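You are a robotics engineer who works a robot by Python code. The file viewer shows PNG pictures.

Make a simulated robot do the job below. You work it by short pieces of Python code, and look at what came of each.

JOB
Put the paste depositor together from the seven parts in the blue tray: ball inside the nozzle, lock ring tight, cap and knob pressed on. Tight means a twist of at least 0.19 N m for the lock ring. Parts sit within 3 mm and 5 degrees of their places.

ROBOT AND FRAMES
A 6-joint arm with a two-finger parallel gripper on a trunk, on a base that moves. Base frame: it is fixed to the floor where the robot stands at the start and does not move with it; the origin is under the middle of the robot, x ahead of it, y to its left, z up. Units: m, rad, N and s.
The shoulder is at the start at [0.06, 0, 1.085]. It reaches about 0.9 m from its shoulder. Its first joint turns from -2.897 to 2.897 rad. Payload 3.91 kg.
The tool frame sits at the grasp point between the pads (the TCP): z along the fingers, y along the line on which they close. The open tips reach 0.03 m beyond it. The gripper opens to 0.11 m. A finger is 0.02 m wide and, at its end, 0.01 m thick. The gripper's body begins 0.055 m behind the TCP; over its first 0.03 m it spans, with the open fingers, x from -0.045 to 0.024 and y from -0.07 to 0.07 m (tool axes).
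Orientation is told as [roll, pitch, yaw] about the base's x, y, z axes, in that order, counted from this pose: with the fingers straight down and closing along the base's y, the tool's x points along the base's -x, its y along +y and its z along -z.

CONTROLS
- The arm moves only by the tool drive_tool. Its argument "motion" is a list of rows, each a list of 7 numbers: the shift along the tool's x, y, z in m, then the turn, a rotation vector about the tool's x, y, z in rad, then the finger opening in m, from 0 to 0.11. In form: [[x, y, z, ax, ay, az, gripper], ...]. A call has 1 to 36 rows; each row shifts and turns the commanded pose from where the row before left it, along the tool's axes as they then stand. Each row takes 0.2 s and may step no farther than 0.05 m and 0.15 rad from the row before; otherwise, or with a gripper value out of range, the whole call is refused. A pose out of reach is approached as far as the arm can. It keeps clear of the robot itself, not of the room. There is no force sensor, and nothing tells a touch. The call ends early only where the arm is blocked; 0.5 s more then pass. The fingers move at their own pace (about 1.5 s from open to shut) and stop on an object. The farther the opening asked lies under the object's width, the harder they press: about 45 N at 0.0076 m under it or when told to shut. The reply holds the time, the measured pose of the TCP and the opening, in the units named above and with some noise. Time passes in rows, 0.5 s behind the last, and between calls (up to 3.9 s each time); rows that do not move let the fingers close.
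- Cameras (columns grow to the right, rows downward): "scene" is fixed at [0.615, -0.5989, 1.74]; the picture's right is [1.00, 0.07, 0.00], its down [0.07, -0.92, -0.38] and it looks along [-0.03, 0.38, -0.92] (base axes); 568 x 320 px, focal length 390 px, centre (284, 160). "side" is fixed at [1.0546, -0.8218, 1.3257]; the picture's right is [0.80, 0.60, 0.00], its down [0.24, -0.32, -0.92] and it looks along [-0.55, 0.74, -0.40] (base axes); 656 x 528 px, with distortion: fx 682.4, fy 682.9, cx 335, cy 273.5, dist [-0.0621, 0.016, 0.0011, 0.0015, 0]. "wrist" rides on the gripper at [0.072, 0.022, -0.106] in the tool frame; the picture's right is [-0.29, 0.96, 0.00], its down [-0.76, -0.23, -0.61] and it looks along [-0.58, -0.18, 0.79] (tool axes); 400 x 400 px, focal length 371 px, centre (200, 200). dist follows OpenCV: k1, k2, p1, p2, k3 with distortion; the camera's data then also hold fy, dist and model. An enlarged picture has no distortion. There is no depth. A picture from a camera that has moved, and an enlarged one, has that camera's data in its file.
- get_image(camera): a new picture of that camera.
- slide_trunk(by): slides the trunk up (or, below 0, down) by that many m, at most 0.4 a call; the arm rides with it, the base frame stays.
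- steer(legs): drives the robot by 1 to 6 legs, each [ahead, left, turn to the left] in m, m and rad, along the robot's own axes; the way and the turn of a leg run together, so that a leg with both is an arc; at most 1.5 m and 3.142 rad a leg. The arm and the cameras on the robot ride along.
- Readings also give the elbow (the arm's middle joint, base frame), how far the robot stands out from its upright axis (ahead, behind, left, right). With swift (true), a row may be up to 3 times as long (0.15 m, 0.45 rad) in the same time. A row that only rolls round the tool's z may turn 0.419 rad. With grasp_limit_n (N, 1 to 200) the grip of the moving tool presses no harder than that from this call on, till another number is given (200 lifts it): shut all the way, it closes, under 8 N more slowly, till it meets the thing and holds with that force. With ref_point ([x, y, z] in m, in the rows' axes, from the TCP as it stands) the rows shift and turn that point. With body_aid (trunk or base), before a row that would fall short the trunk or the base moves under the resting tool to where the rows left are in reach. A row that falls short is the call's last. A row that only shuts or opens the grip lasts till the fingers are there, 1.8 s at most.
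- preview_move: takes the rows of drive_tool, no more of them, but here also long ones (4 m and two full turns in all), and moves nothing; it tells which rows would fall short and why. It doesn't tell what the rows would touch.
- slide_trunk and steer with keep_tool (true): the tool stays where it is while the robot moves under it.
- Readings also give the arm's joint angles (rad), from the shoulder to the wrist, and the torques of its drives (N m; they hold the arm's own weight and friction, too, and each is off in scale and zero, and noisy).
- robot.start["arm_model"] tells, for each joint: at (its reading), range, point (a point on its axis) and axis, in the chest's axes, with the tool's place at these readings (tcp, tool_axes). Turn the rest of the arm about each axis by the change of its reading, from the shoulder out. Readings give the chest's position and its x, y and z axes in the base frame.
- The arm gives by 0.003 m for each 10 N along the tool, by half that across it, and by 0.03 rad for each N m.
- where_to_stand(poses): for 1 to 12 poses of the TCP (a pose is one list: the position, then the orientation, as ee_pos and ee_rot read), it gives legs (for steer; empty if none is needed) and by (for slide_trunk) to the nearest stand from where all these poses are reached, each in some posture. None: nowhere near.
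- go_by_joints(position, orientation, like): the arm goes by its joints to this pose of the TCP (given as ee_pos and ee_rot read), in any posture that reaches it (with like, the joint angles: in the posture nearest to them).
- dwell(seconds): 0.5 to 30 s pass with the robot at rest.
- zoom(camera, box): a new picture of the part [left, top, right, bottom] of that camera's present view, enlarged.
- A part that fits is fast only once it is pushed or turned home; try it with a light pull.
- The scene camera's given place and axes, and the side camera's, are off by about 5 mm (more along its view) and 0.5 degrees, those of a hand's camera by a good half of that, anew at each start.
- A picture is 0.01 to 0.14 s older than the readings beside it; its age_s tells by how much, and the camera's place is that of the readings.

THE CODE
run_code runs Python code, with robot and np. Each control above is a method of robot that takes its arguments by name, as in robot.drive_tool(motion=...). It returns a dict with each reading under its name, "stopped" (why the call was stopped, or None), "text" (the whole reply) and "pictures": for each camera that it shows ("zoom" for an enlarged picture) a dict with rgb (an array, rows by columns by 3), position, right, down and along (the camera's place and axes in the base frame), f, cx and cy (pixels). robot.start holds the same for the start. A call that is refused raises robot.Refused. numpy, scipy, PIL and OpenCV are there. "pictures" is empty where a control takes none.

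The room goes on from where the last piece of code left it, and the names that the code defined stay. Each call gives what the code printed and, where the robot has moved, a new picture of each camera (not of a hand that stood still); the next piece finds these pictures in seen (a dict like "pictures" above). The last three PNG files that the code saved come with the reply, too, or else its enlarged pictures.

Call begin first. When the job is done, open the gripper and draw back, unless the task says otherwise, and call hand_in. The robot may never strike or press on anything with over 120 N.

Request:
begin()

```text
The code runs in /workdir/runs/start0.
t: 0.0
ee_pos: [0.3621, -0.1627, 1.1731]
ee_rot: [0.001, -0.002, 0.001]
finger_gap: 0.1101
joint angles: [0.494, 0.12, 0.0, 1.576, 0.0, 1.445, -0.494]
joint torques: [-0.22, -7.93, -0.1, -7.02, -0.01, 0.04, -0.03]
elbow: [0.0714, -0.006, 1.4468]
trunk travel left (down, up): [-0.525, 0.065]
robot x, y, heading: [0.002, -0.0013, 0.0]
stands out: [0.415, 0.296, 0.296, 0.296]
chest position: [0.0001, 0.0004, 1.0857]
chest axes: [[1.0, 0.0, -0.0002], [0.0, 1.0, -0.0002], [0.0002, 0.0002, 1.0]]
at 0 s; pictures: scene, wrist, side
```

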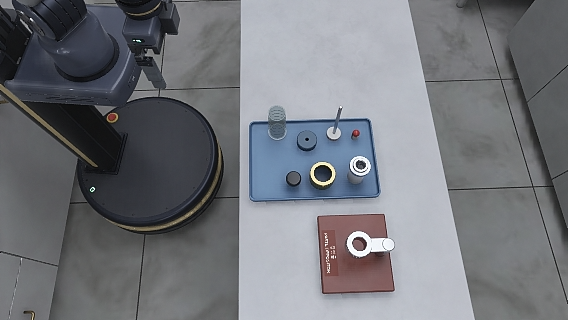

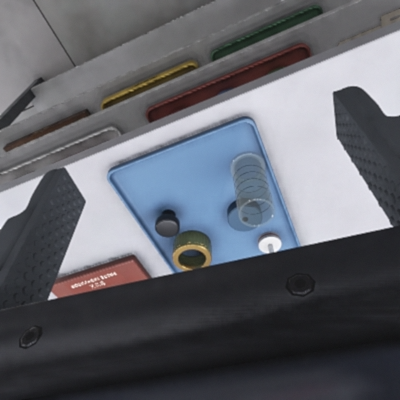

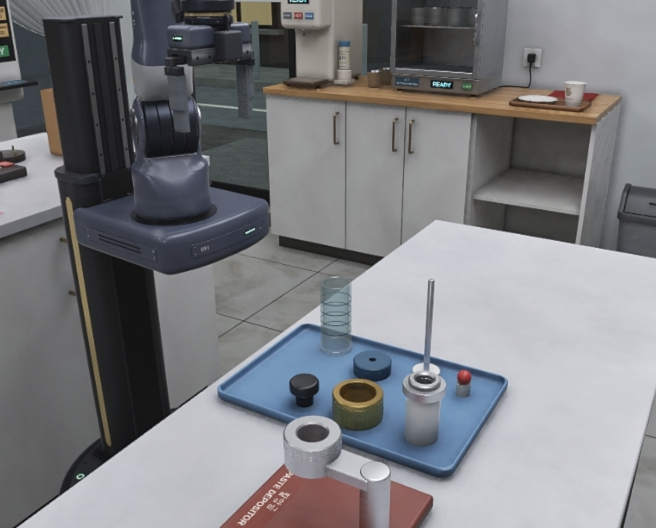

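```python
print(robot.start.keys())
print(robot.start['arm_model'])
from PIL import Image
import cv2
def save(p,name):
    Image.fromarray(p['rgb']).save(name)
r=robot.zoom(camera='side',box=[270,260,520,470]); save(r['pictures']['zoom'],'a.png'); print({k:v for k,v in r['pictures']['zoom'].items() if k!='rgb'}, r['pictures']['zoom']['rgb'].shape)
r=robot.zoom(camera='scene',box=[240,95,400,210]); save(r['pictures']['zoom'],'b.png')
r=robot.zoom(camera='scene',box=[290,205,420,300]); save(r['pictures']['zoom'],'c.png')
print(r['text'])
```

```text
dict_keys(['stopped', 'text', 't', 'ee_pos', 'ee_rot', 'finger_gap', 'joint angles', 'joint torques', 'elbow', 'trunk travel left (down, up)', 'robot x, y, heading', 'stands out', 'chest position', 'chest axes', 'pictures', 'arm_model'])
{'at': [0.4941, 0.1206, 0.0, 1.57621, 0.0, 1.44478, -0.49393], 'range': [[-2.86234, 2.86234], [-1.46608, 2.05949], [0.0, 0.0], [0.03491, 2.6529], [-2.86234, 2.86234], [-2.00713, 2.00713], [-3.00197, 3.00197]], 'point': [[0.0598, -0.0002, -0.1655], [0.0598, -0.0002, 0.0002], [0.0713, -0.0064, 0.1086], [0.072, -0.0069, 0.3651], [0.1626, -0.0557, 0.3219], [0.3622, -0.1632, 0.2932], [0.3622, -0.1632, 0.2232]], 'axis': [[0.0002, 0.0002, -1.0], [0.4742, 0.8804, 0.0003], [0.0, 0.0, 0.0], [0.4742, 0.8804, 0.0003], [0.8735, -0.4704, -0.1255], [0.4742, 0.8804, 0.0002], [0.0002, 0.0001, -1.0]], 'slides': [False, False, False, False, False, False, False], 'tcp': [0.3623, -0.1631, 0.0882], 'tool_axes': [[-1.0, 0.0, -0.0002], [0.0, 1.0, 0.0001], [0.0002, 0.0001, -1.0]]}
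{'position': array([ 1.0546, -0.8218,  1.3257]), 'right': array([0.8032, 0.5957, 0.    ]), 'down': array([ 0.2355, -0.3175, -0.9185]), 'along': array([-0.5472,  0.7377, -0.3953]), 'f': 1701.6, 'cx': 177.2, 'cy': 33.9, 'age_s': 0.105} (527, 656, 3)
3.37 times; it has an f, cx and cy of its own
at 0 s; pictures: a.png, b.png, c.png
```

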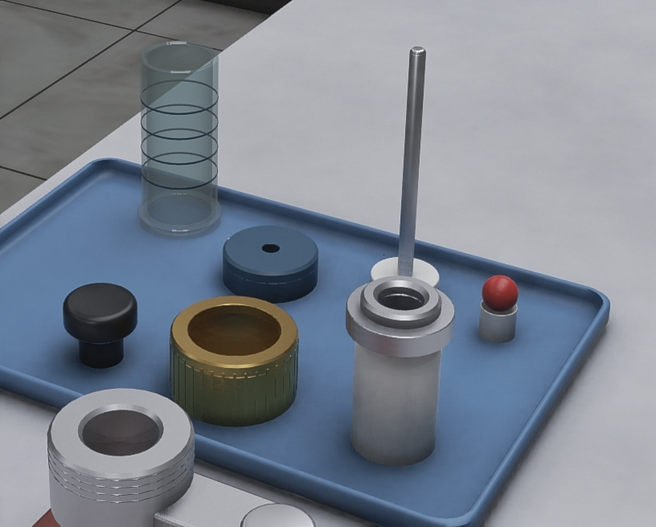

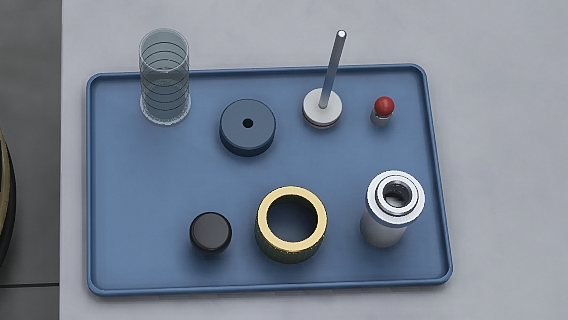

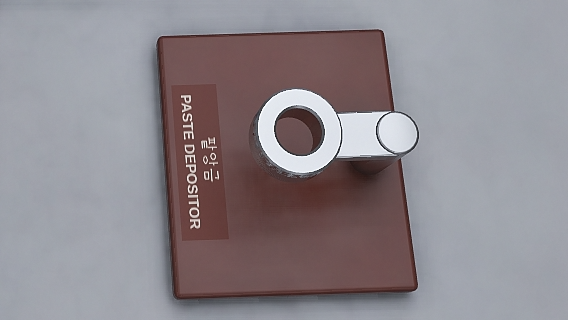

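```python
Z={}
def zoom(cam,box,name):
    r=robot.zoom(camera=cam,box=box); p=r['pictures']['zoom']; save(p,name+'.png'); Z[name]=p; return p
p=zoom('side',[385,345,495,455],'s_noz')
p=zoom('side',[280,355,400,445],'s_ring')
p=zoom('side',[270,405,420,528],'s_stand')
```

```text
at 0 s; pictures: s_noz.png, s_ring.png, s_stand.png
```

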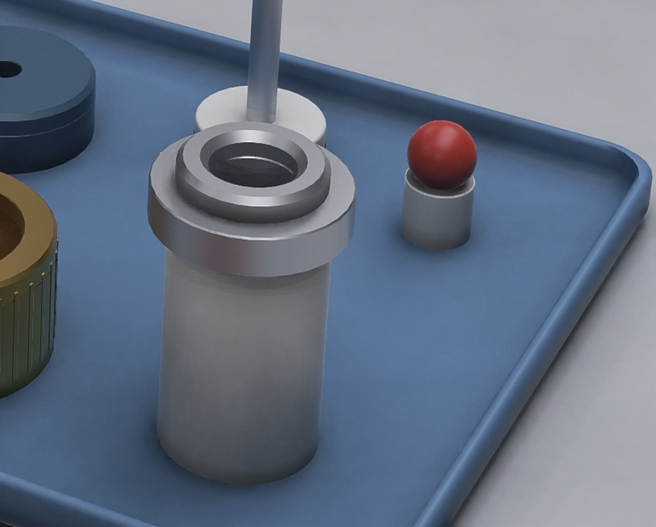

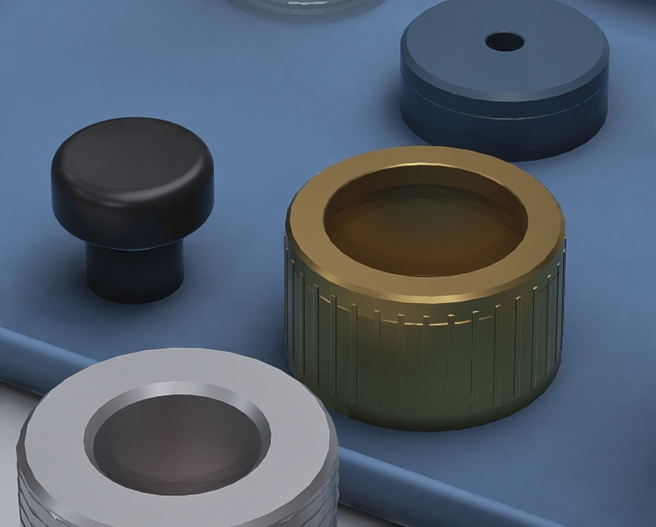

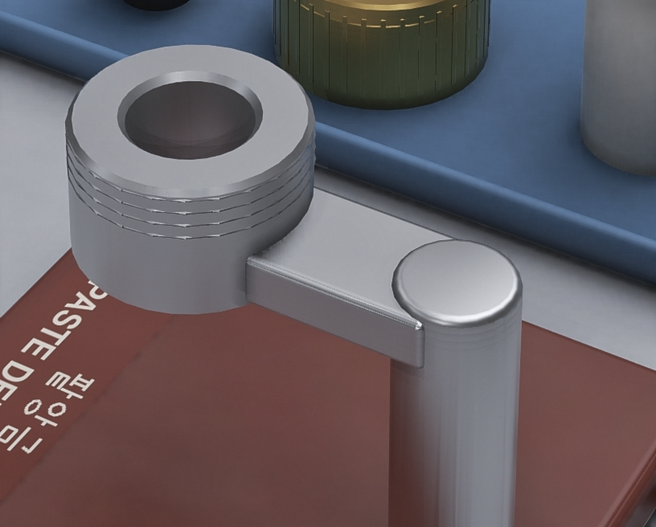

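```python
p=zoom('side',[300,270,410,390],'s_bar')
p=zoom('side',[375,270,495,405],'s_pis')
p=zoom('scene',[285,140,380,195],'c_ring')
```

```text
at 0 s; pictures: s_bar.png, s_pis.png, c_ring.png
```

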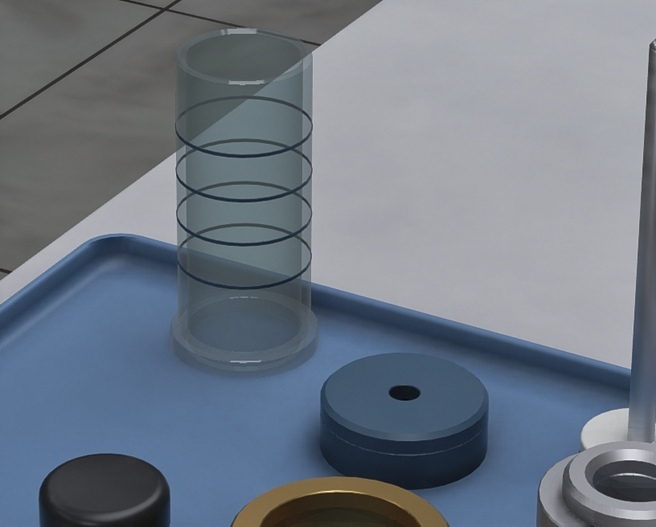

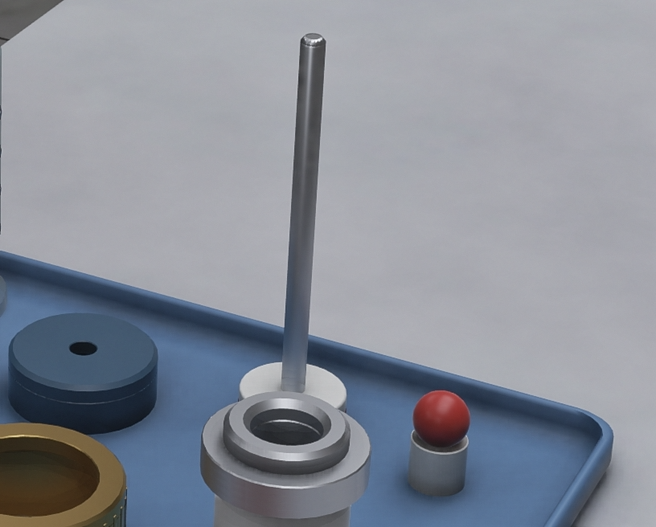

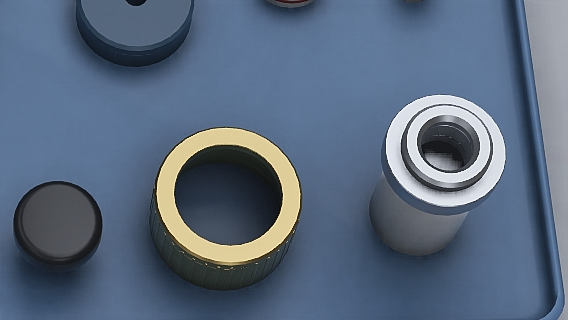

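```python
from scipy.spatial.transform import Rotation as Rot
from scipy.optimize import least_squares
np.set_printoptions(precision=4,suppress=True,linewidth=150)
def ray(p,u,v):
    d=np.array(p['along'])+np.array(p['right'])*(u-p['cx'])/p['f']+np.array(p['down'])*(v-p['cy'])/p['f']
    return np.array(p['position'],float),d/np.linalg.norm(d)
def proj(p,X):
    d=np.asarray(X)-np.array(p['position'])
    z=d@np.array(p['along'])
    return np.stack([p['cx']+p['f']*(d@np.array(p['right']))/z,p['cy']+p['f']*(d@np.array(p['down']))/z],-1)
def tri(*obs):
    A=np.zeros((3,3));b=np.zeros(3);rs=[ray(*o) for o in obs]
    for o,d in rs:
        M=np.eye(3)-np.outer(d,d);A+=M;b+=M@o
    X=np.linalg.solve(A,b)
    return X,[np.linalg.norm(np.cross(X-o,d)) for o,d in rs]
def onz(p,u,v,z):
    o,d=ray(p,u,v);return o+d*(z-o[2])/d[2]
A=zoom('side',[270,260,520,470],'A');B=zoom('scene',[240,95,400,210],'B');C=zoom('scene',[290,205,420,300],'C')
for n,a,b in [('ball',(500,292),(384,106)),('rodtop',(418,49),(342,33)),('cap',(271,248),(247,123)),('ring',(234,327),(292,217)),('noz',(401,296),(396,194)),('knob',(100,301),(210,230)),('barrel',(180,56),(163,50))]:
    print(n,tri((A,*a),(B,*b)))
print('stand',tri((A,121,427),(C,298,130)))
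print('post',tri((Z['s_stand'],458,280),(C,398,131)))
for k,p in Z.items(): print(k,p['f'],p['cx'],p['cy'])
```

```text
ball (array([ 0.7599, -0.1626,  0.8868]), [np.float64(0.00021936577994474546), np.float64(0.00021936577994482732)])
rodtop (array([ 0.7071, -0.16  ,  1.0005]), [np.float64(0.0010518266771381993), np.float64(0.0010518266771382095)])
cap (array([ 0.6412, -0.1839,  0.8796]), [np.float64(0.00010982734810248082), np.float64(0.00010982734810247933)])
ring (array([ 0.6821, -0.2758,  0.8959]), [np.float64(0.00017201816764824218), np.float64(0.00017201816764824283)])
noz (array([ 0.761 , -0.2659,  0.9368]), [np.float64(9.345788083103938e-05), np.float64(9.34578808310187e-05)])
knob (array([ 0.6149, -0.2904,  0.8919]), [np.float64(7.684291068475762e-05), np.float64(7.684291068461505e-05)])
barrel (array([ 0.5667, -0.1613,  0.9596]), [np.float64(0.00011807180116524248), np.float64(0.00011807180116535727)])
stand (array([ 0.7522, -0.4472,  0.9722]), [np.float64(0.0005265903115694528), np.float64(0.0005265903115692767)])
post (array([ 0.8138, -0.441 ,  0.9559]), [np.float64(0.00019822907725803627), np.float64(0.0001982290772581773)])
s_noz 3244.3 -173.4 -339.9
s_ring 3717.3 300.9 -427.0
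s_stand 2885.0 285.9 -556.7
s_bar 2994.9 240.2 15.4
s_pis 2657.0 -62.6 13.6
c_ring 2266.6 1.8 116.4
A 1701.6 177.2 33.9
B 1084.0 183.8 180.9
C 1312.3 44.8 -151.6
at 0 s; pictures: A.png, B.png, C.png
```

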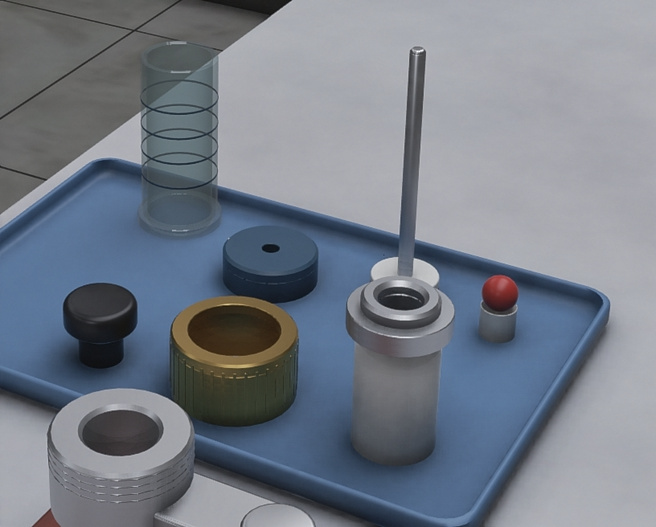

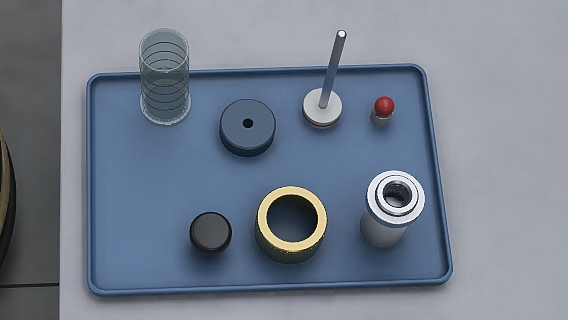

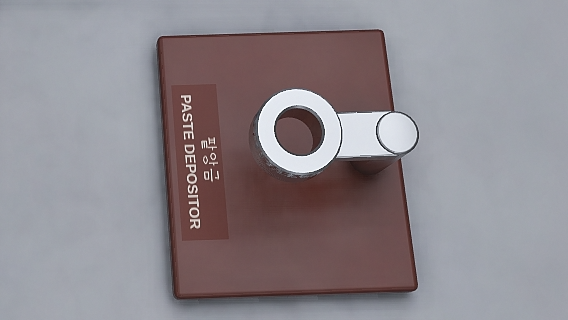

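```python
zoom('side',[130,0,290,140],'g1')
zoom('scene',[100,0,220,110],'g2')
S0=robot.start['pictures']
print(onz(S0['scene'],240,160,0.857),onz(S0['scene'],239,310,0.857),onz(S0['scene'],241,10,0.857))
print(robot.where_to_stand(poses=[[0.752,-0.447,1.0,0,0,0],[0.752,-0.447,1.27,0,0,0],[0.76,-0.16,0.89,0,0,0],[0.566,-0.16,0.95,0,0,0]])['text'])
# tray corners
print(tri((A,108,160),(B,92,77)), tri((A,606,296),(B,420,68)))
print('barrel base',tri((A,180,215),(B,165,103)))
```

```text
[ 0.4813 -0.2412  0.857 ] [ 0.5184 -0.583   0.857 ] [0.4301 0.2305 0.857 ]
legs: None
by: None
(array([ 0.4995, -0.1419,  0.8686]), [np.float64(0.0007037644919181577), np.float64(0.0007037644919183399)]) (array([ 0.7947, -0.115 ,  0.8735]), [np.float64(5.135818654924063e-05), np.float64(5.1358186549301795e-05)])
barrel base (array([ 0.5669, -0.1618,  0.864 ]), [np.float64(1.7588119691634257e-05), np.float64(1.758811969154392e-05)])
at 0 s; pictures: scene, wrist, side, g1.png, g2.png
```

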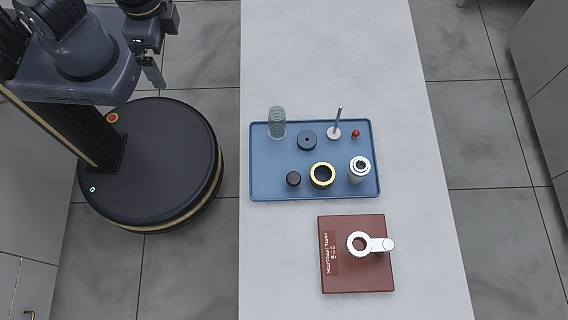

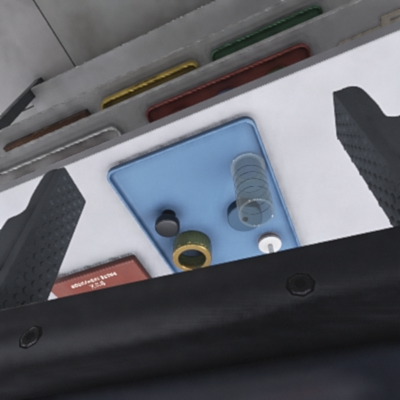

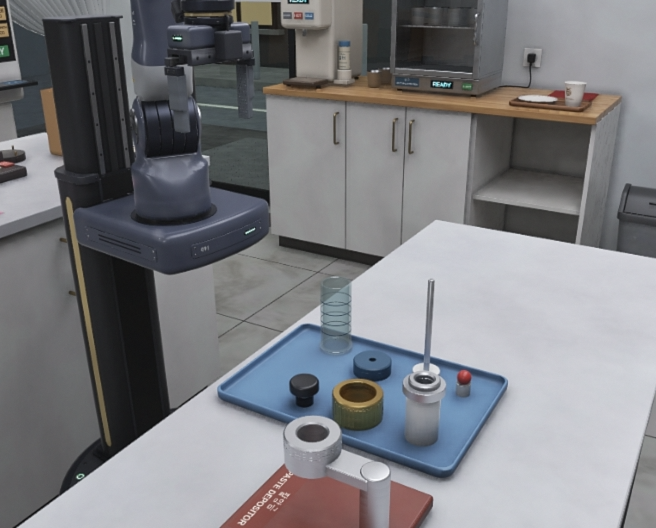

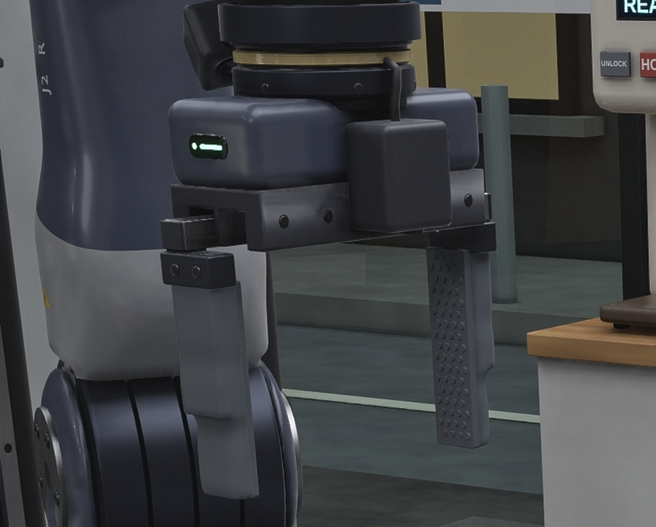

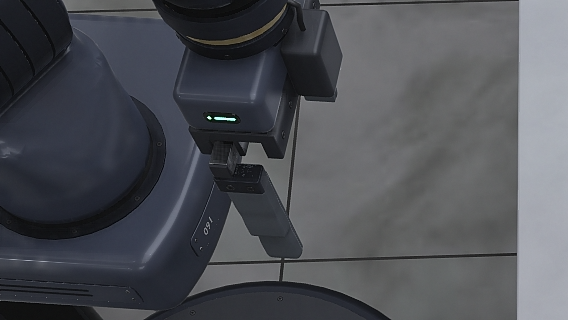

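```python
print(robot.where_to_stand(poses=[[0.752,-0.447,1.0,0,0,0],[0.76,-0.16,0.89,0,0,0],[0.566,-0.16,0.95,0,0,0]])['text'])
r=robot.steer(legs=[[0.0,-0.33,0],[0.14,0,0]]); print(r['text'])
```

```text
legs: [[0.15, -0.3, 0.0]]
by: 0.0
t: 3.1
ee_pos: [0.4988, -0.493, 1.1737]
ee_rot: [0.001, -0.002, -0.001]
finger_gap: 0.1101
joint angles: [0.496, 0.119, 0.0, 1.576, 0.0, 1.445, -0.494]
joint torques: [-0.8, -6.99, -0.27, -6.98, -0.01, -0.08, -0.03]
elbow: [0.2119, -0.3318, 1.4485]
trunk travel left (down, up): [-0.525, 0.065]
robot x, y, heading: [0.1384, -0.3272, -0.001]
stands out: [0.414, 0.296, 0.296, 0.296]
chest position: [0.1386, -0.3276, 1.084]
chest axes: [[1.0, -0.0016, 0.0005], [0.0016, 1.0, -0.0002], [-0.0005, 0.0002, 1.0]]
at 3 s; pictures: scene, wrist, side
```

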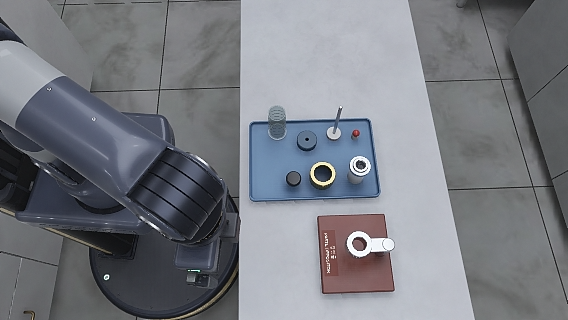

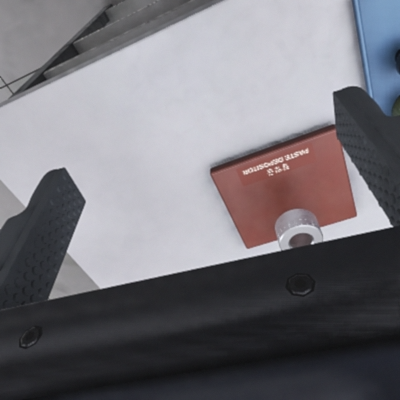

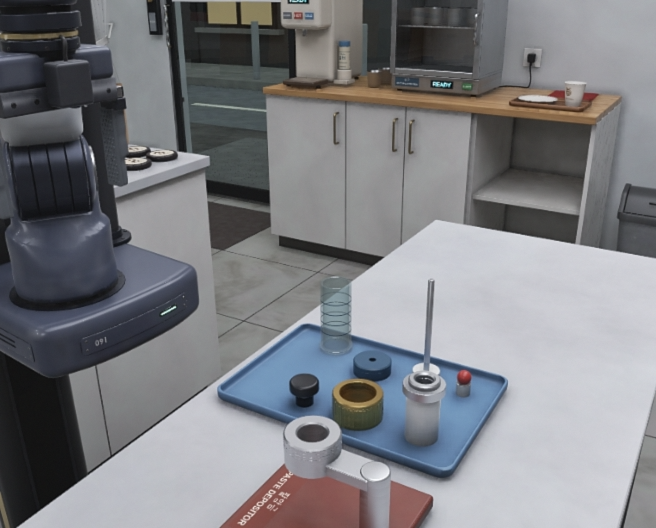

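```python
R0=np.diag([-1.,1,-1])
def Rof(rpy): return Rot.from_euler('xyz',rpy).as_matrix()@R0
def rpyof(R): return Rot.from_matrix(R@R0).as_euler('xyz')
r=robot.get_image(camera='wrist'); print(r['text'], r.keys()); print({k:v for k,v in r['pictures']['wrist'].items() if k!='rgb'})
L=[robot.dwell(seconds=0.5) for i in range(10)]
for k in ['ee_pos','ee_rot','joint angles','joint torques','chest position','robot x, y, heading','finger_gap']:
    a=np.array([l[k] for l in L]); print(k,a.mean(0),a.std(0))
print(L[0]['ee_pos'],L[0]['joint angles'])
for i in range(4):
    r=robot.get_image(camera='wrist');p=r['pictures']['wrist'];print(p['position'],p['along'],p['right'])
```

```text
taken dict_keys(['stopped', 'text', 'taken', 'pictures'])
{'position': array([ 0.4287, -0.4699,  1.2792]), 'right': array([ 0.2923,  0.9564, -0.0011]), 'down': array([ 0.7591, -0.2313,  0.6086]), 'along': array([ 0.5818, -0.1787, -0.7935]), 'f': 370.8, 'cx': 200.0, 'cy': 200.0, 'age_s': 0.143}
ee_pos [ 0.5019 -0.4906  1.1712] [0. 0. 0.]
ee_rot [ 0.001 -0.002 -0.001] [0. 0. 0.]
joint angles [ 0.494  0.12   0.     1.576  0.     1.445 -0.494] [0. 0. 0. 0. 0. 0. 0.]
joint torques [-0.232 -7.926 -0.113 -6.909  0.001  0.046 -0.043] [0.0631 0.0937 0.0727 0.0734 0.0104 0.0111 0.0149]
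chest position [ 0.1387 -0.3277  1.0856] [0. 0. 0.]
robot x, y, heading [ 0.1385 -0.3272 -0.001 ] [0. 0. 0.]
finger_gap 0.1101 0.0
[0.502, -0.4906, 1.1711] [0.494, 0.12, 0.0, 1.576, 0.0, 1.445, -0.494]
[ 0.4288 -0.4682  1.2792] [ 0.5804 -0.1776 -0.7948] [ 0.2918  0.9565 -0.0007]
[ 0.4288 -0.4682  1.2792] [ 0.5804 -0.1776 -0.7948] [ 0.2918  0.9565 -0.0007]
[ 0.4288 -0.4682  1.2792] [ 0.5804 -0.1776 -0.7948] [ 0.2918  0.9565 -0.0007]
[ 0.4288 -0.4682  1.2792] [ 0.5804 -0.1776 -0.7948] [ 0.2918  0.9565 -0.0007]
at 8 s; pictures: scene, wrist, side
```

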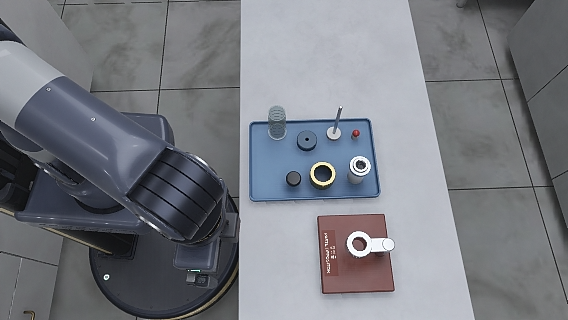

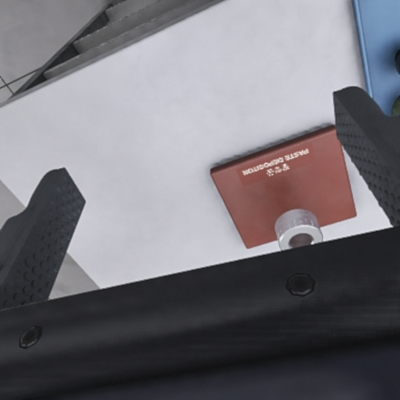

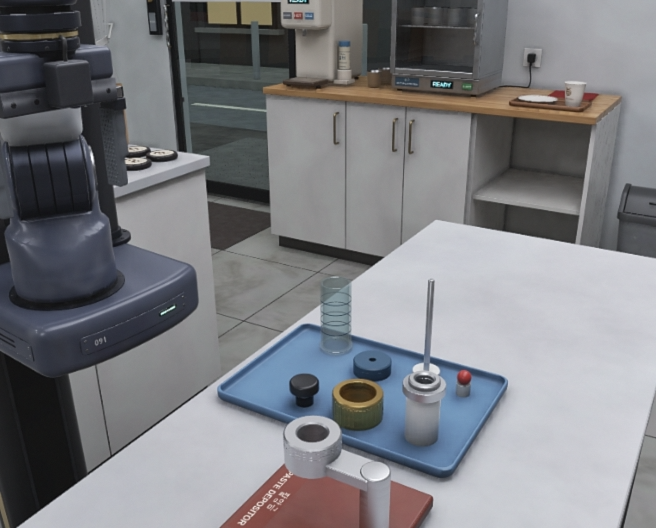

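```python
def camfull(cam):
    return robot.start['pictures'][cam]
def zoomat(cam,X,name=None,n=1,mag=6.0):
    p=camfull(cam) if cam!='wrist' else None
    u,v=proj(p,X)
    H,W=p['rgb'].shape[:2]
    w,h=W/mag,H/mag
    u=np.clip(u,w/2,W-w/2);v=np.clip(v,h/2,H-h/2)
    box=[float(u-w/2),float(v-h/2),float(u+w/2),float(v+h/2)]
    ps=[robot.zoom(camera=cam,box=box)['pictures']['zoom'] for i in range(n)]
    q=dict(ps[0]);q['rgb']=np.mean([a['rgb'] for a in ps],0).astype(np.uint8);q['cam']=cam
    if name: Z[name]=q
    return q
P0={'ball':[0.7599,-0.1626,0.88],'rodtop':[0.7071,-0.16,0.98],'pis':[0.7071,-0.16,0.89],'cap':[0.6412,-0.1839,0.872],'ring':[0.6821,-0.2758,0.88],'noz':[0.761,-0.2659,0.905],'knob':[0.6149,-0.2904,0.88],'bar':[0.5667,-0.1613,0.912],'stand':[0.7522,-0.4472,0.96]}
for k,X in P0.items():
    zoomat('side',X,'S_'+k,n=2);zoomat('scene',X,'C_'+k,n=2)
def tile(ims,cols,name,scale=1):
    h=max(i.shape[0] for i in ims);w=max(i.shape[1] for i in ims)
    rows=-(-len(ims)//cols)
    T=np.zeros((rows*h,cols*w,3),np.uint8)
    for k,i in enumerate(ims): T[k//cols*h:k//cols*h+i.shape[0],k%cols*w:k%cols*w+i.shape[1]]=i
    if scale!=1: T=cv2.resize(T,None,fx=scale,fy=scale,interpolation=cv2.INTER_CUBIC)
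    Image.fromarray(T).save(name)
tile([Z['S_'+k]['rgb'] for k in ['bar','noz','ring','stand']],2,'t1.png')
tile([Z['C_'+k]['rgb'] for k in ['bar','noz','pis','stand','cap','knob']],2,'t2.png')
print(Z['S_bar']['f'],Z['C_bar']['f'])
```

```text
4089.6 2336.7
at 8 s; pictures: t1.png, t2.png
```

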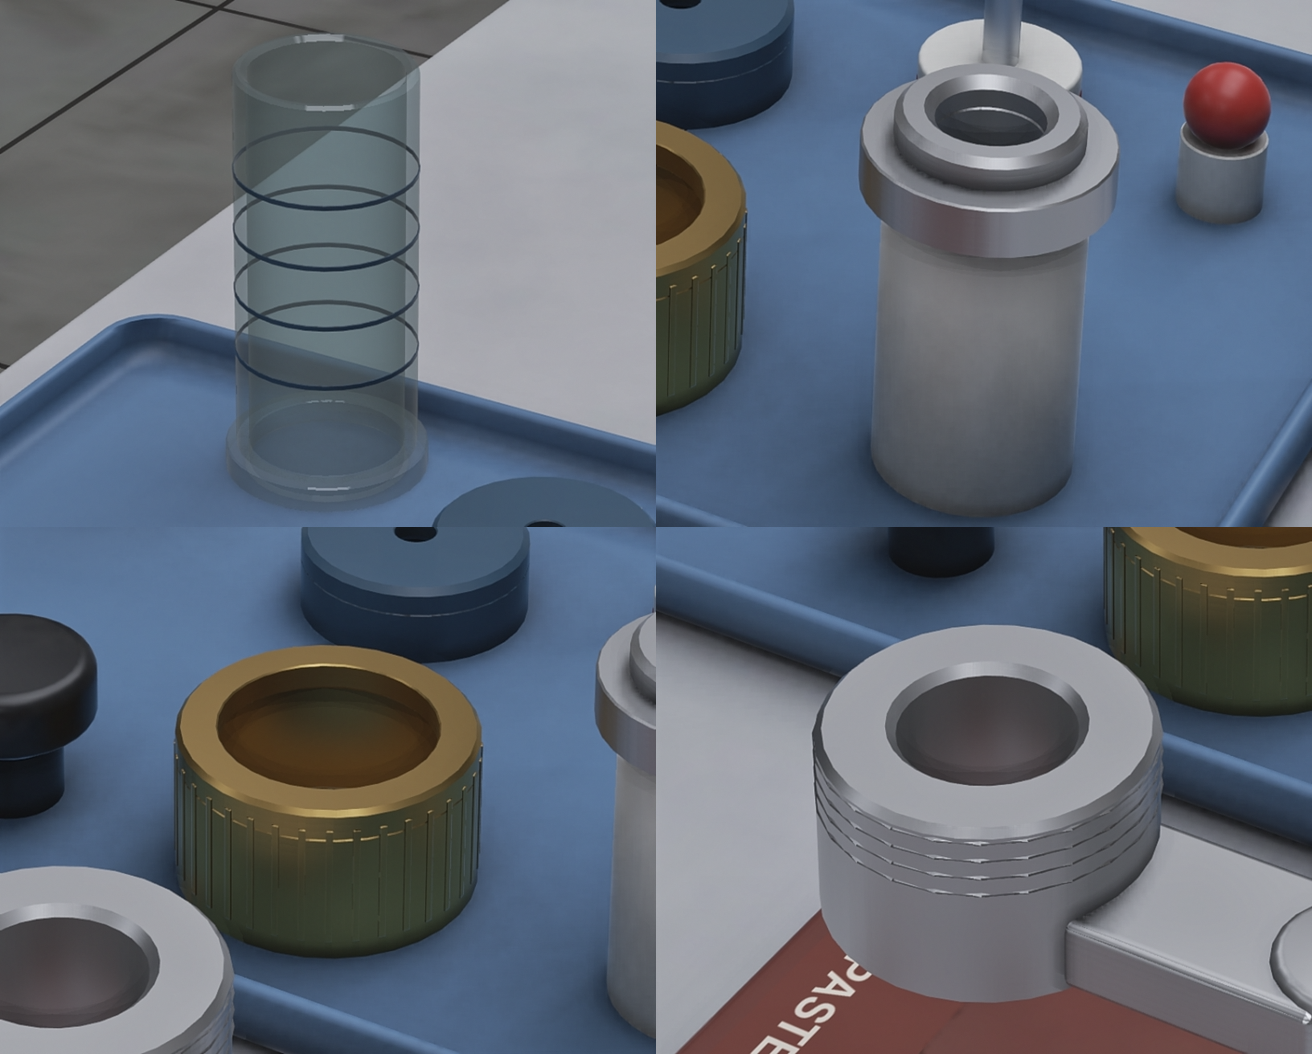

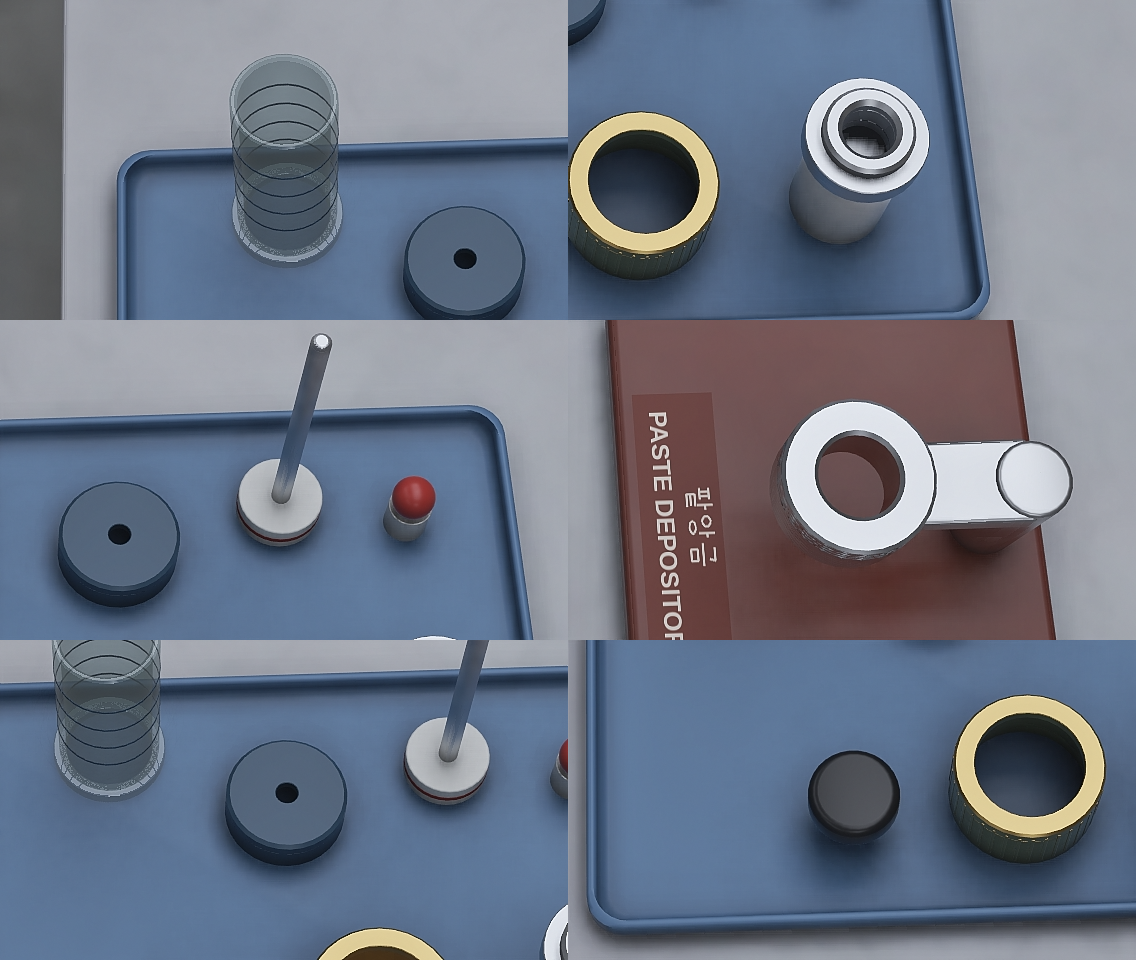

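```python
from scipy.ndimage import map_coordinates, gaussian_filter
def circ(c,r,t,ax=None):
    P=np.stack([r*np.cos(t),r*np.sin(t),0*t],-1)
    if ax is not None: P=P@ax.T
    return np.asarray(c)+P
def edgepts(p,c,r,t,w=4,ax=None,sig=1.0):
    key='_sm%g'%sig
    if key not in p: p[key]=np.stack([gaussian_filter(p['rgb'][...,k].astype(float),sig) for k in range(3)],0)
    im=p[key]
    uv=proj(p,circ(c,r,t,ax));uv2=proj(p,circ(c,r,t+1e-3,ax))
    T=uv2-uv;T/=np.linalg.norm(T,axis=1,keepdims=True);N=np.stack([T[:,1],-T[:,0]],-1)
    s=np.arange(-w-0.5,w+0.51,0.25)
    Q=uv[:,None]+N[:,None]*s[None,:,None]
    V=np.stack([map_coordinates(im[k],[Q[...,1]-0.5,Q[...,0]-0.5],order=1,mode='nearest') for k in range(3)],-1)
    G=np.linalg.norm(V[:,4:]-V[:,:-4],axis=-1);sm=s[2:-2]
    i=G.argmax(1);g=G.max(1)
    H,W=im.shape[1:]
    ok=(i>0)&(i<len(sm)-1)&(g>2)&(uv[:,0]>3)&(uv[:,0]<W-3)&(uv[:,1]>3)&(uv[:,1]<H-3)
    return t[ok],(uv+N*sm[i][:,None])[ok],N[ok]
def fitc(pics,c,r,free=(1,1,1,1),ws=(6,4,2.5),arcs=None,ax=None,verbose=True):
    x=np.array([*c,r],float);free=np.array(free,bool)
    for w in ws:
        E=[]
        for k,p in enumerate(pics):
            t=np.linspace(0,2*np.pi,120,endpoint=False) if arcs is None or arcs[k] is None else arcs[k]
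            E.append(edgepts(p,x[:3],x[3],t,w,ax))
        def res(y):
            z=x.copy();z[free]=y
            return np.concatenate([((proj(p,circ(z[:3],z[3],t,ax))-q)*N).sum(1) for p,(t,q,N) in zip(pics,E)])
        s=least_squares(res,x[free],loss='cauchy',f_scale=0.7,x_scale=1e-3);x[free]=s.x
    if verbose: print('  fit',x[:3].round(5),'d=%.4f'%(2*x[3]),'med res %.2f'%np.median(abs(s.fun)),len(s.fun))
    return x
def over(p,circles,col=(0,255,0),pts=()):
    im=p['rgb'].copy()
    for cc in circles:
        ax=cc[4] if len(cc)>4 else None
        for u,v in proj(p,circ(np.array(cc[:3],float),cc[3],np.linspace(0,2*np.pi,90,endpoint=False),ax)):
            if 0<=u<im.shape[1]-1 and 0<=v<im.shape[0]-1: im[int(v),int(u)]=col
    for X in pts:
        u,v=proj(p,X); cv2.drawMarker(im,(int(u),int(v)),(255,0,255),cv2.MARKER_CROSS,10,1)
    return im
def front(p,c,r,u,v):
    # z at which the ray hits the near side of a vertical cylinder
    o,d=ray(p,u,v);e=o[:2]-np.array(c[:2]);a=d[:2]@d[:2];b=e@d[:2];cc=e@e-r*r
    t=(-b-np.sqrt(b*b-a*cc))/a;return (o+t*d)[2]
def sil(p,c,u,v):
    o,d=ray(p,u,v);e=np.array(c[:2])-o[:2];n=d[:2]/np.linalg.norm(d[:2]);return abs(e[0]*n[1]-e[1]*n[0])*2
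F={}
for k,pk,c,r in [('ring_in','ring',[0.6821,-0.2758,0.8959],0.0212),('stand_in','stand',[0.7522,-0.4472,0.9722],0.0157),('stand_out','stand',[0.7522,-0.4472,0.9722],0.0252),('noz_in','noz',[0.761,-0.2659,0.9368],0.0115),('cap_in','cap',[0.6412,-0.1839,0.8796],0.0044),('cap_out','cap',[0.6412,-0.1839,0.8796],0.0225),('bar_top','bar',[0.5667,-0.1613,0.9596],0.0206)]:
    print(k);F[k]=fitc([Z['S_'+pk],Z['C_'+pk]],c,r)
p=Z['S_bar'];c=F['bar_top']
print('barrel OD',(sil(p,c,233.5,170)+sil(p,c,419.5,170))/2,'ID',(sil(p,c,247,250)+sil(p,c,406,250))/2,'flange',(sil(p,c,227,450)+sil(p,c,428,450))/2,'z fl top/bot',front(p,c,0.023,327,490),front(p,c,0.023,327,507))
p=Z['S_ring'];c=F['ring_in']
print('ring OD',(sil(p,c,175,250)+sil(p,c,482,250))/2,'bottom',front(p,c,0.029,326,429))
p=Z['S_noz'];c=F['noz_in']
print('noz flange',(sil(p,c,204,160)+sil(p,c,463,160))/2,'spig',(sil(p,c,238,130)+sil(p,c,431,130))/2,'sleeve',(sil(p,c,222,300)+sil(p,c,426,300))/2,'fl top/bot',front(p,c,0.023,333,211),front(p,c,0.023,331,257),'sleeve bot',front(p,c,0.019,316,514))
p=Z['S_stand'];c=F['stand_in']
print('stand OD',(sil(p,c,158,230)+sil(p,c,507,230))/2,'bot',front(p,c,0.0265,333,475),'arm top',front(p,c,0.0265,415,396))
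tile([over(Z['S_'+k],list(F.values())) for k in ['bar','noz','ring','stand']],2,'t1.png')
tile([over(Z['C_'+k],list(F.values())) for k in ['bar','noz','pis','stand']],2,'t2.png')
tile([over(Z['S_'+k],list(F.values())) for k in ['cap','knob','ball','rodtop']],2,'t3.png')
```

```text
ring_in
  fit [ 0.6824 -0.2763  0.8948] d=0.0428 med res 0.46 240
stand_in
  fit [ 0.753  -0.4475  0.9719] d=0.0294 med res 0.48 238
stand_out
  fit [ 0.7528 -0.4478  0.972 ] d=0.0482 med res 0.26 205
noz_in
  fit [ 0.7615 -0.2667  0.9378] d=0.0239 med res 0.47 237
cap_in
  fit [ 0.6417 -0.1846  0.8798] d=0.0090 med res 0.48 240
cap_out
  fit [ 0.6418 -0.1848  0.8802] d=0.0462 med res 0.36 203
bar_top
  fit [ 0.5663 -0.1602  0.9583] d=0.0399 med res 0.64 193
barrel OD 0.04137055099823572 ID 0.03567328812494447 flange 0.04608368265839874 z fl top/bot 0.8662845427186914 0.8619146465880605
ring OD 0.058849514259924796 bottom 0.8629060977549241
noz flange 0.045888885804674845 spig 0.034090504821552986 sleeve 0.0367434825229693 fl top/bot 0.9314983264772623 0.9220323376300414 sleeve bot 0.8641471513133773
stand OD 0.05029943871986853 bot 0.9438438555948218 arm top 0.9551825426189566
at 8 s; pictures: t1.png, t2.png, t3.png
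```

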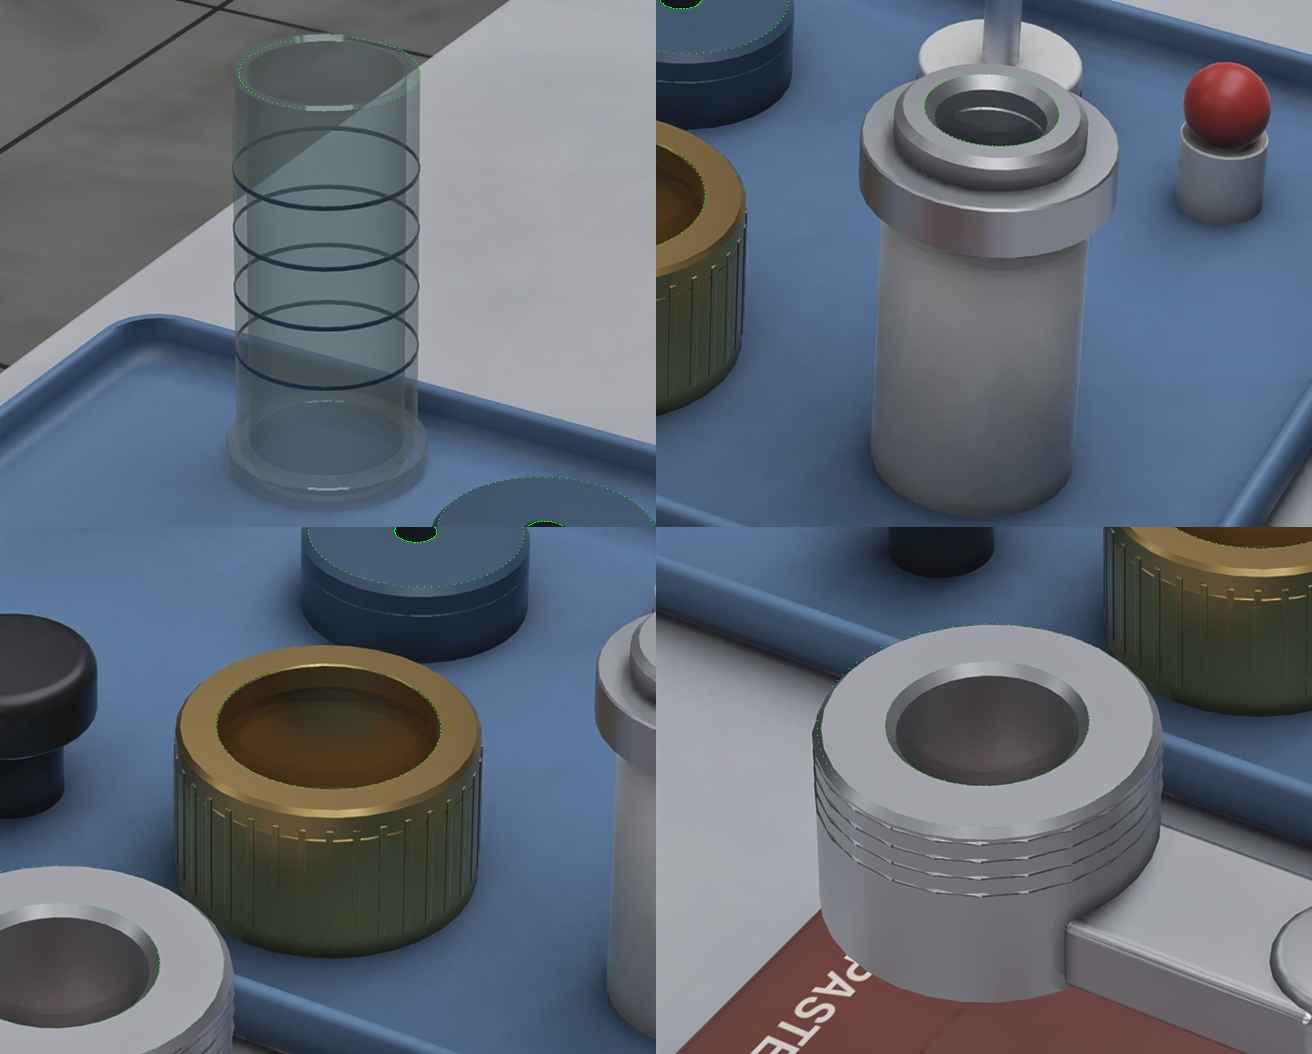

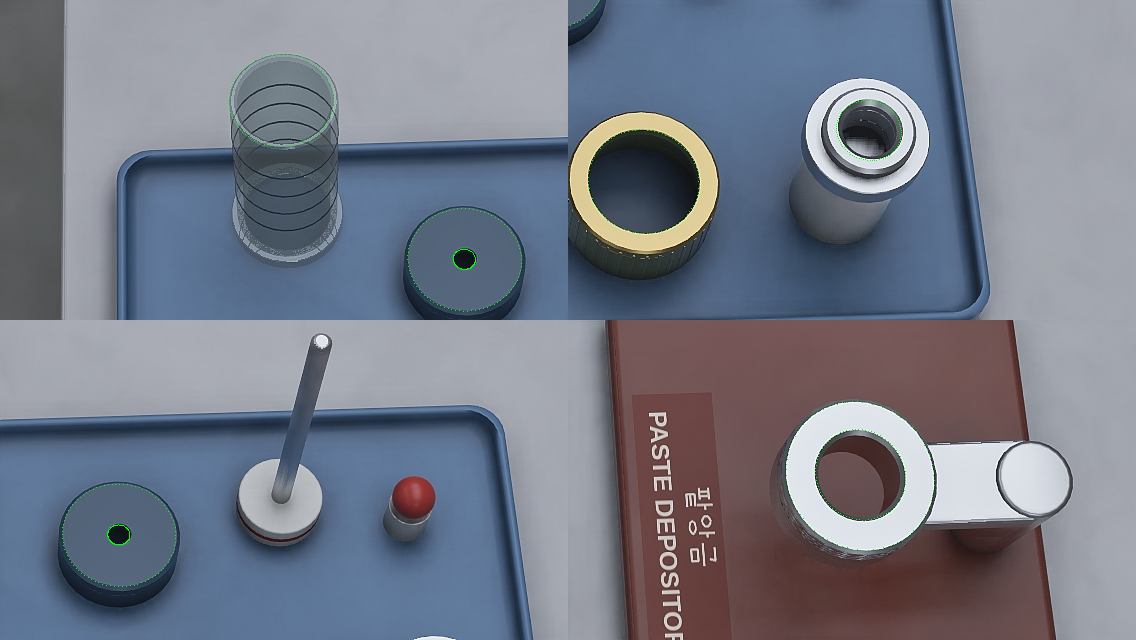

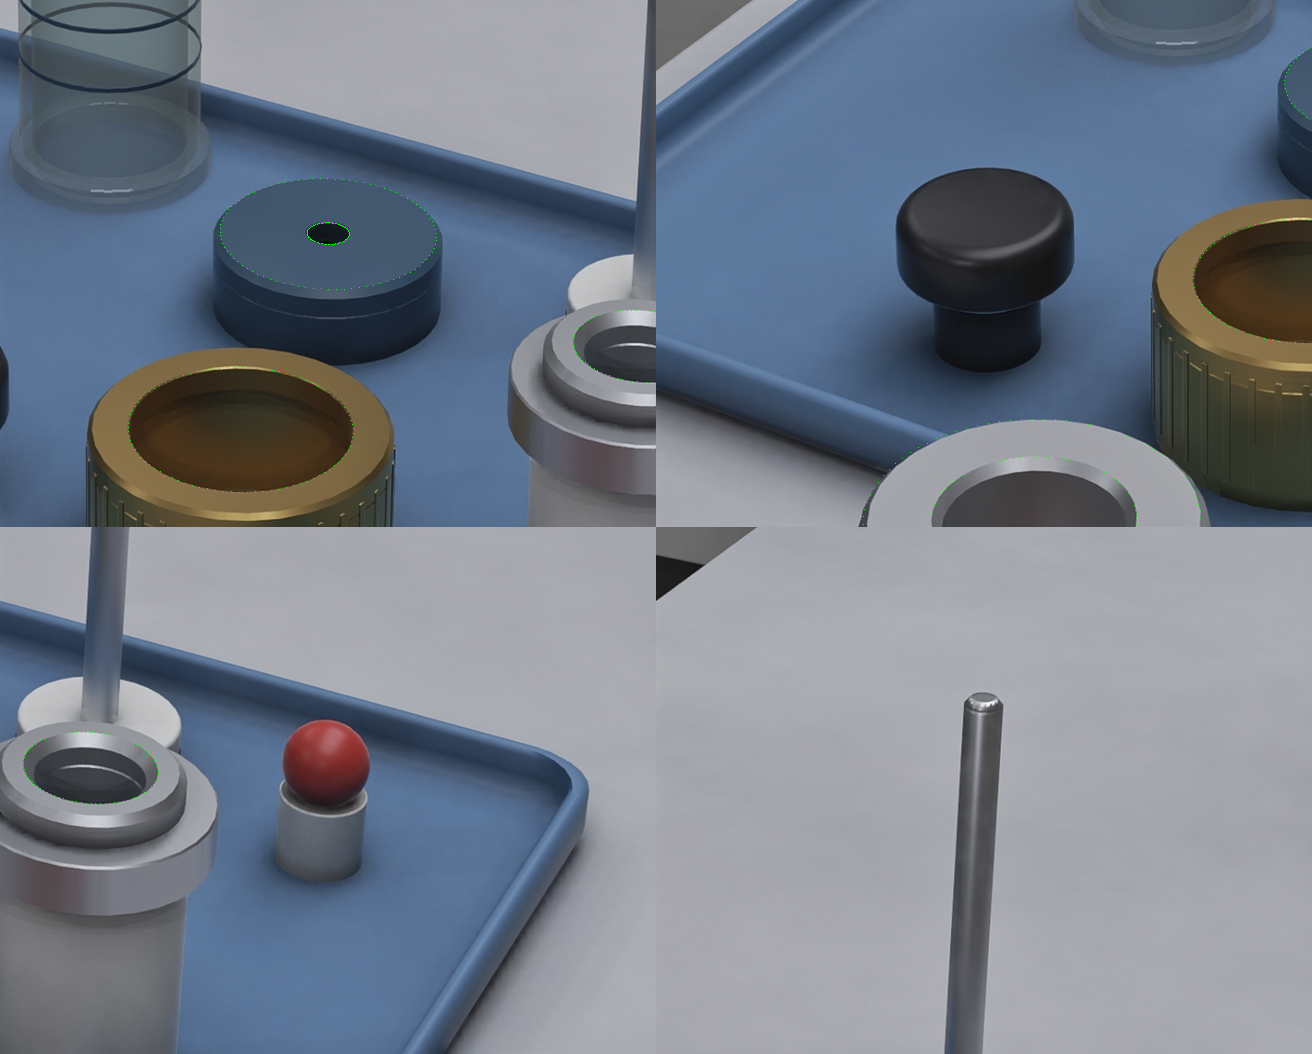

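```python
class St: pass
st=St(); st.grip=0.11
def upd(r):
    st.r=r; st.p=np.array(r['ee_pos']); st.R=Rof(r['ee_rot']); st.q=np.array(r['joint angles']); st.tau=np.array(r['joint torques']); st.gap=r['finger_gap']
    if r.get('stopped'): print('STOPPED:',r['stopped'])
    return r
def resync():
    upd(robot.dwell(seconds=0.5)); st.cp=st.p.copy(); st.cR=st.R.copy()
def rows_for(poses,p0,Rr,grip):
    rows=[];p,R=p0,Rr
    for (pn,Rn) in poses:
        rows.append([*map(float,R.T@(pn-p)),*map(float,Rot.from_matrix(R.T@Rn).as_rotvec()),float(grip)]);p,R=pn,Rn
    return rows
def interp(p0,Ra,p1,Rb,v=0.03,w=0.1,ease=True):
    rv=Rot.from_matrix(Ra.T@Rb).as_rotvec()
    n=max(np.linalg.norm(p1-p0)/v,np.linalg.norm(rv)/w)
    if ease and n>2:
        n=int(np.ceil(n))+2; wt=np.ones(n); wt[0]=wt[-1]=0.33; wt[1]=wt[-2]=0.67; s=np.cumsum(wt)/wt.sum()
    else:
        n=max(1,int(np.ceil(n))); s=np.arange(1,n+1)/n
    return [(p0+(p1-p0)*a,Ra@Rot.from_rotvec(rv*a).as_matrix()) for a in s]
def run(poses,**kw):
    for i in range(0,len(poses),36):
        ch=poses[i:i+36]
        r=upd(robot.drive_tool(motion=rows_for(ch,st.cp,st.cR,st.grip),**kw))
        st.cp,st.cR=ch[-1][0].copy(),ch[-1][1].copy()
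        if r.get('stopped'):
            print(r['text']); st.cp=st.p.copy(); st.cR=st.R.copy(); raise RuntimeError('stopped')
    return r
def go(p=None,R=None,v=0.03,w=0.1,**kw):
    p=st.cp.copy() if p is None else np.array(p,float); R=st.cR if R is None else R
    return run(interp(st.cp,st.cR,p,R,v,w),**kw)
def err(): return (st.p-st.cp)*1000, Rot.from_matrix(st.R@st.cR.T).as_rotvec()*1000
def show(tag=''):
    e=err();print(tag,'p',st.p,'err mm',e[0].round(2),'mrad',e[1].round(1),'gap',st.gap,'tau',st.tau)
def Y(yaw): return Rof([0,0,yaw])
upd(robot.slide_trunk(by=0.04)); resync(); print(st.r['text'])
go([0.70,-0.447,1.15],Y(0)); show()
for i in range(3): upd(robot.dwell(seconds=0.5)); show()
go(); show(); go(); show()
print(st.r['text'])
```

```text
t: 9.8
ee_pos: [0.5003, -0.4915, 1.2133]
ee_rot: [0.001, -0.002, -0.001]
finger_gap: 0.1101
joint angles: [0.494, 0.119, 0.0, 1.573, 0.0, 1.45, -0.494]
joint torques: [-0.27, -8.01, -0.14, -6.9, 0.03, 0.04, -0.04]
elbow: [0.21, -0.3311, 1.4892]
trunk travel left (down, up): [-0.565, 0.025]
robot x, y, heading: [0.1385, -0.3272, -0.001]
stands out: [0.415, 0.296, 0.296, 0.296]
chest position: [0.1396, -0.3278, 1.1233]
chest axes: [[1.0, -0.0016, -0.0002], [0.0016, 1.0, -0.0002], [0.0002, 0.0002, 1.0]]
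 p [ 0.7001 -0.4467  1.1507] err mm [0.1 0.3 0.7] mrad [ 1. -2. -1.] gap 0.1101 tau [ -0.08 -16.63  -0.17  -6.84   0.     0.03  -0.04]
 p [ 0.6998 -0.4484  1.1488] err mm [-0.2 -1.4 -1.2] mrad [ 1. -0. -1.] gap 0.1101 tau [ -0.25 -16.47  -0.1   -6.74   0.02   0.07  -0.04]
 p [ 0.6998 -0.4484  1.1488] err mm [-0.2 -1.4 -1.2] mrad [ 1. -0. -1.] gap 0.1101 tau [ -0.13 -16.83  -0.19  -6.73   0.01   0.05  -0.04]
 p [ 0.6998 -0.4484  1.1489] err mm [-0.2 -1.4 -1.1] mrad [ 1. -0. -1.] gap 0.1101 tau [ -0.29 -16.84  -0.1   -6.85   0.01   0.04  -0.03]
 p [ 0.6998 -0.4484  1.1489] err mm [-0.2 -1.4 -1.1] mrad [ 1. -0. -1.] gap 0.1101 tau [ -0.29 -16.77  -0.12  -6.9    0.     0.06  -0.05]
 p [ 0.6998 -0.4484  1.1489] err mm [-0.2 -1.4 -1.1] mrad [ 1. -0. -1.] gap 0.1101 tau [ -0.34 -16.68  -0.14  -6.8    0.02   0.04  -0.04]
t: 15.0
ee_pos: [0.6998, -0.4484, 1.1489]
ee_rot: [0.001, 0.0, -0.001]
finger_gap: 0.1101
joint angles: [0.234, 0.621, 0.0, 1.105, 0.0, 1.415, -0.234]
joint torques: [-0.34, -16.68, -0.14, -6.8, 0.02, 0.04, -0.04]
elbow: [0.3851, -0.3711, 1.4377]
joints allow a turn about the tool's z of: [3.142, -2.618]
trunk travel left (down, up): [-0.565, 0.025]
robot x, y, heading: [0.1385, -0.3272, -0.001]
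stands out: [0.608, 0.296, 0.296, 0.296]
chest position: [0.139, -0.3277, 1.1243]
chest axes: [[1.0, -0.0016, -0.0009], [0.0016, 1.0, -0.0002], [0.0009, 0.0002, 1.0]]
at 15 s; pictures: scene, wrist, side
```

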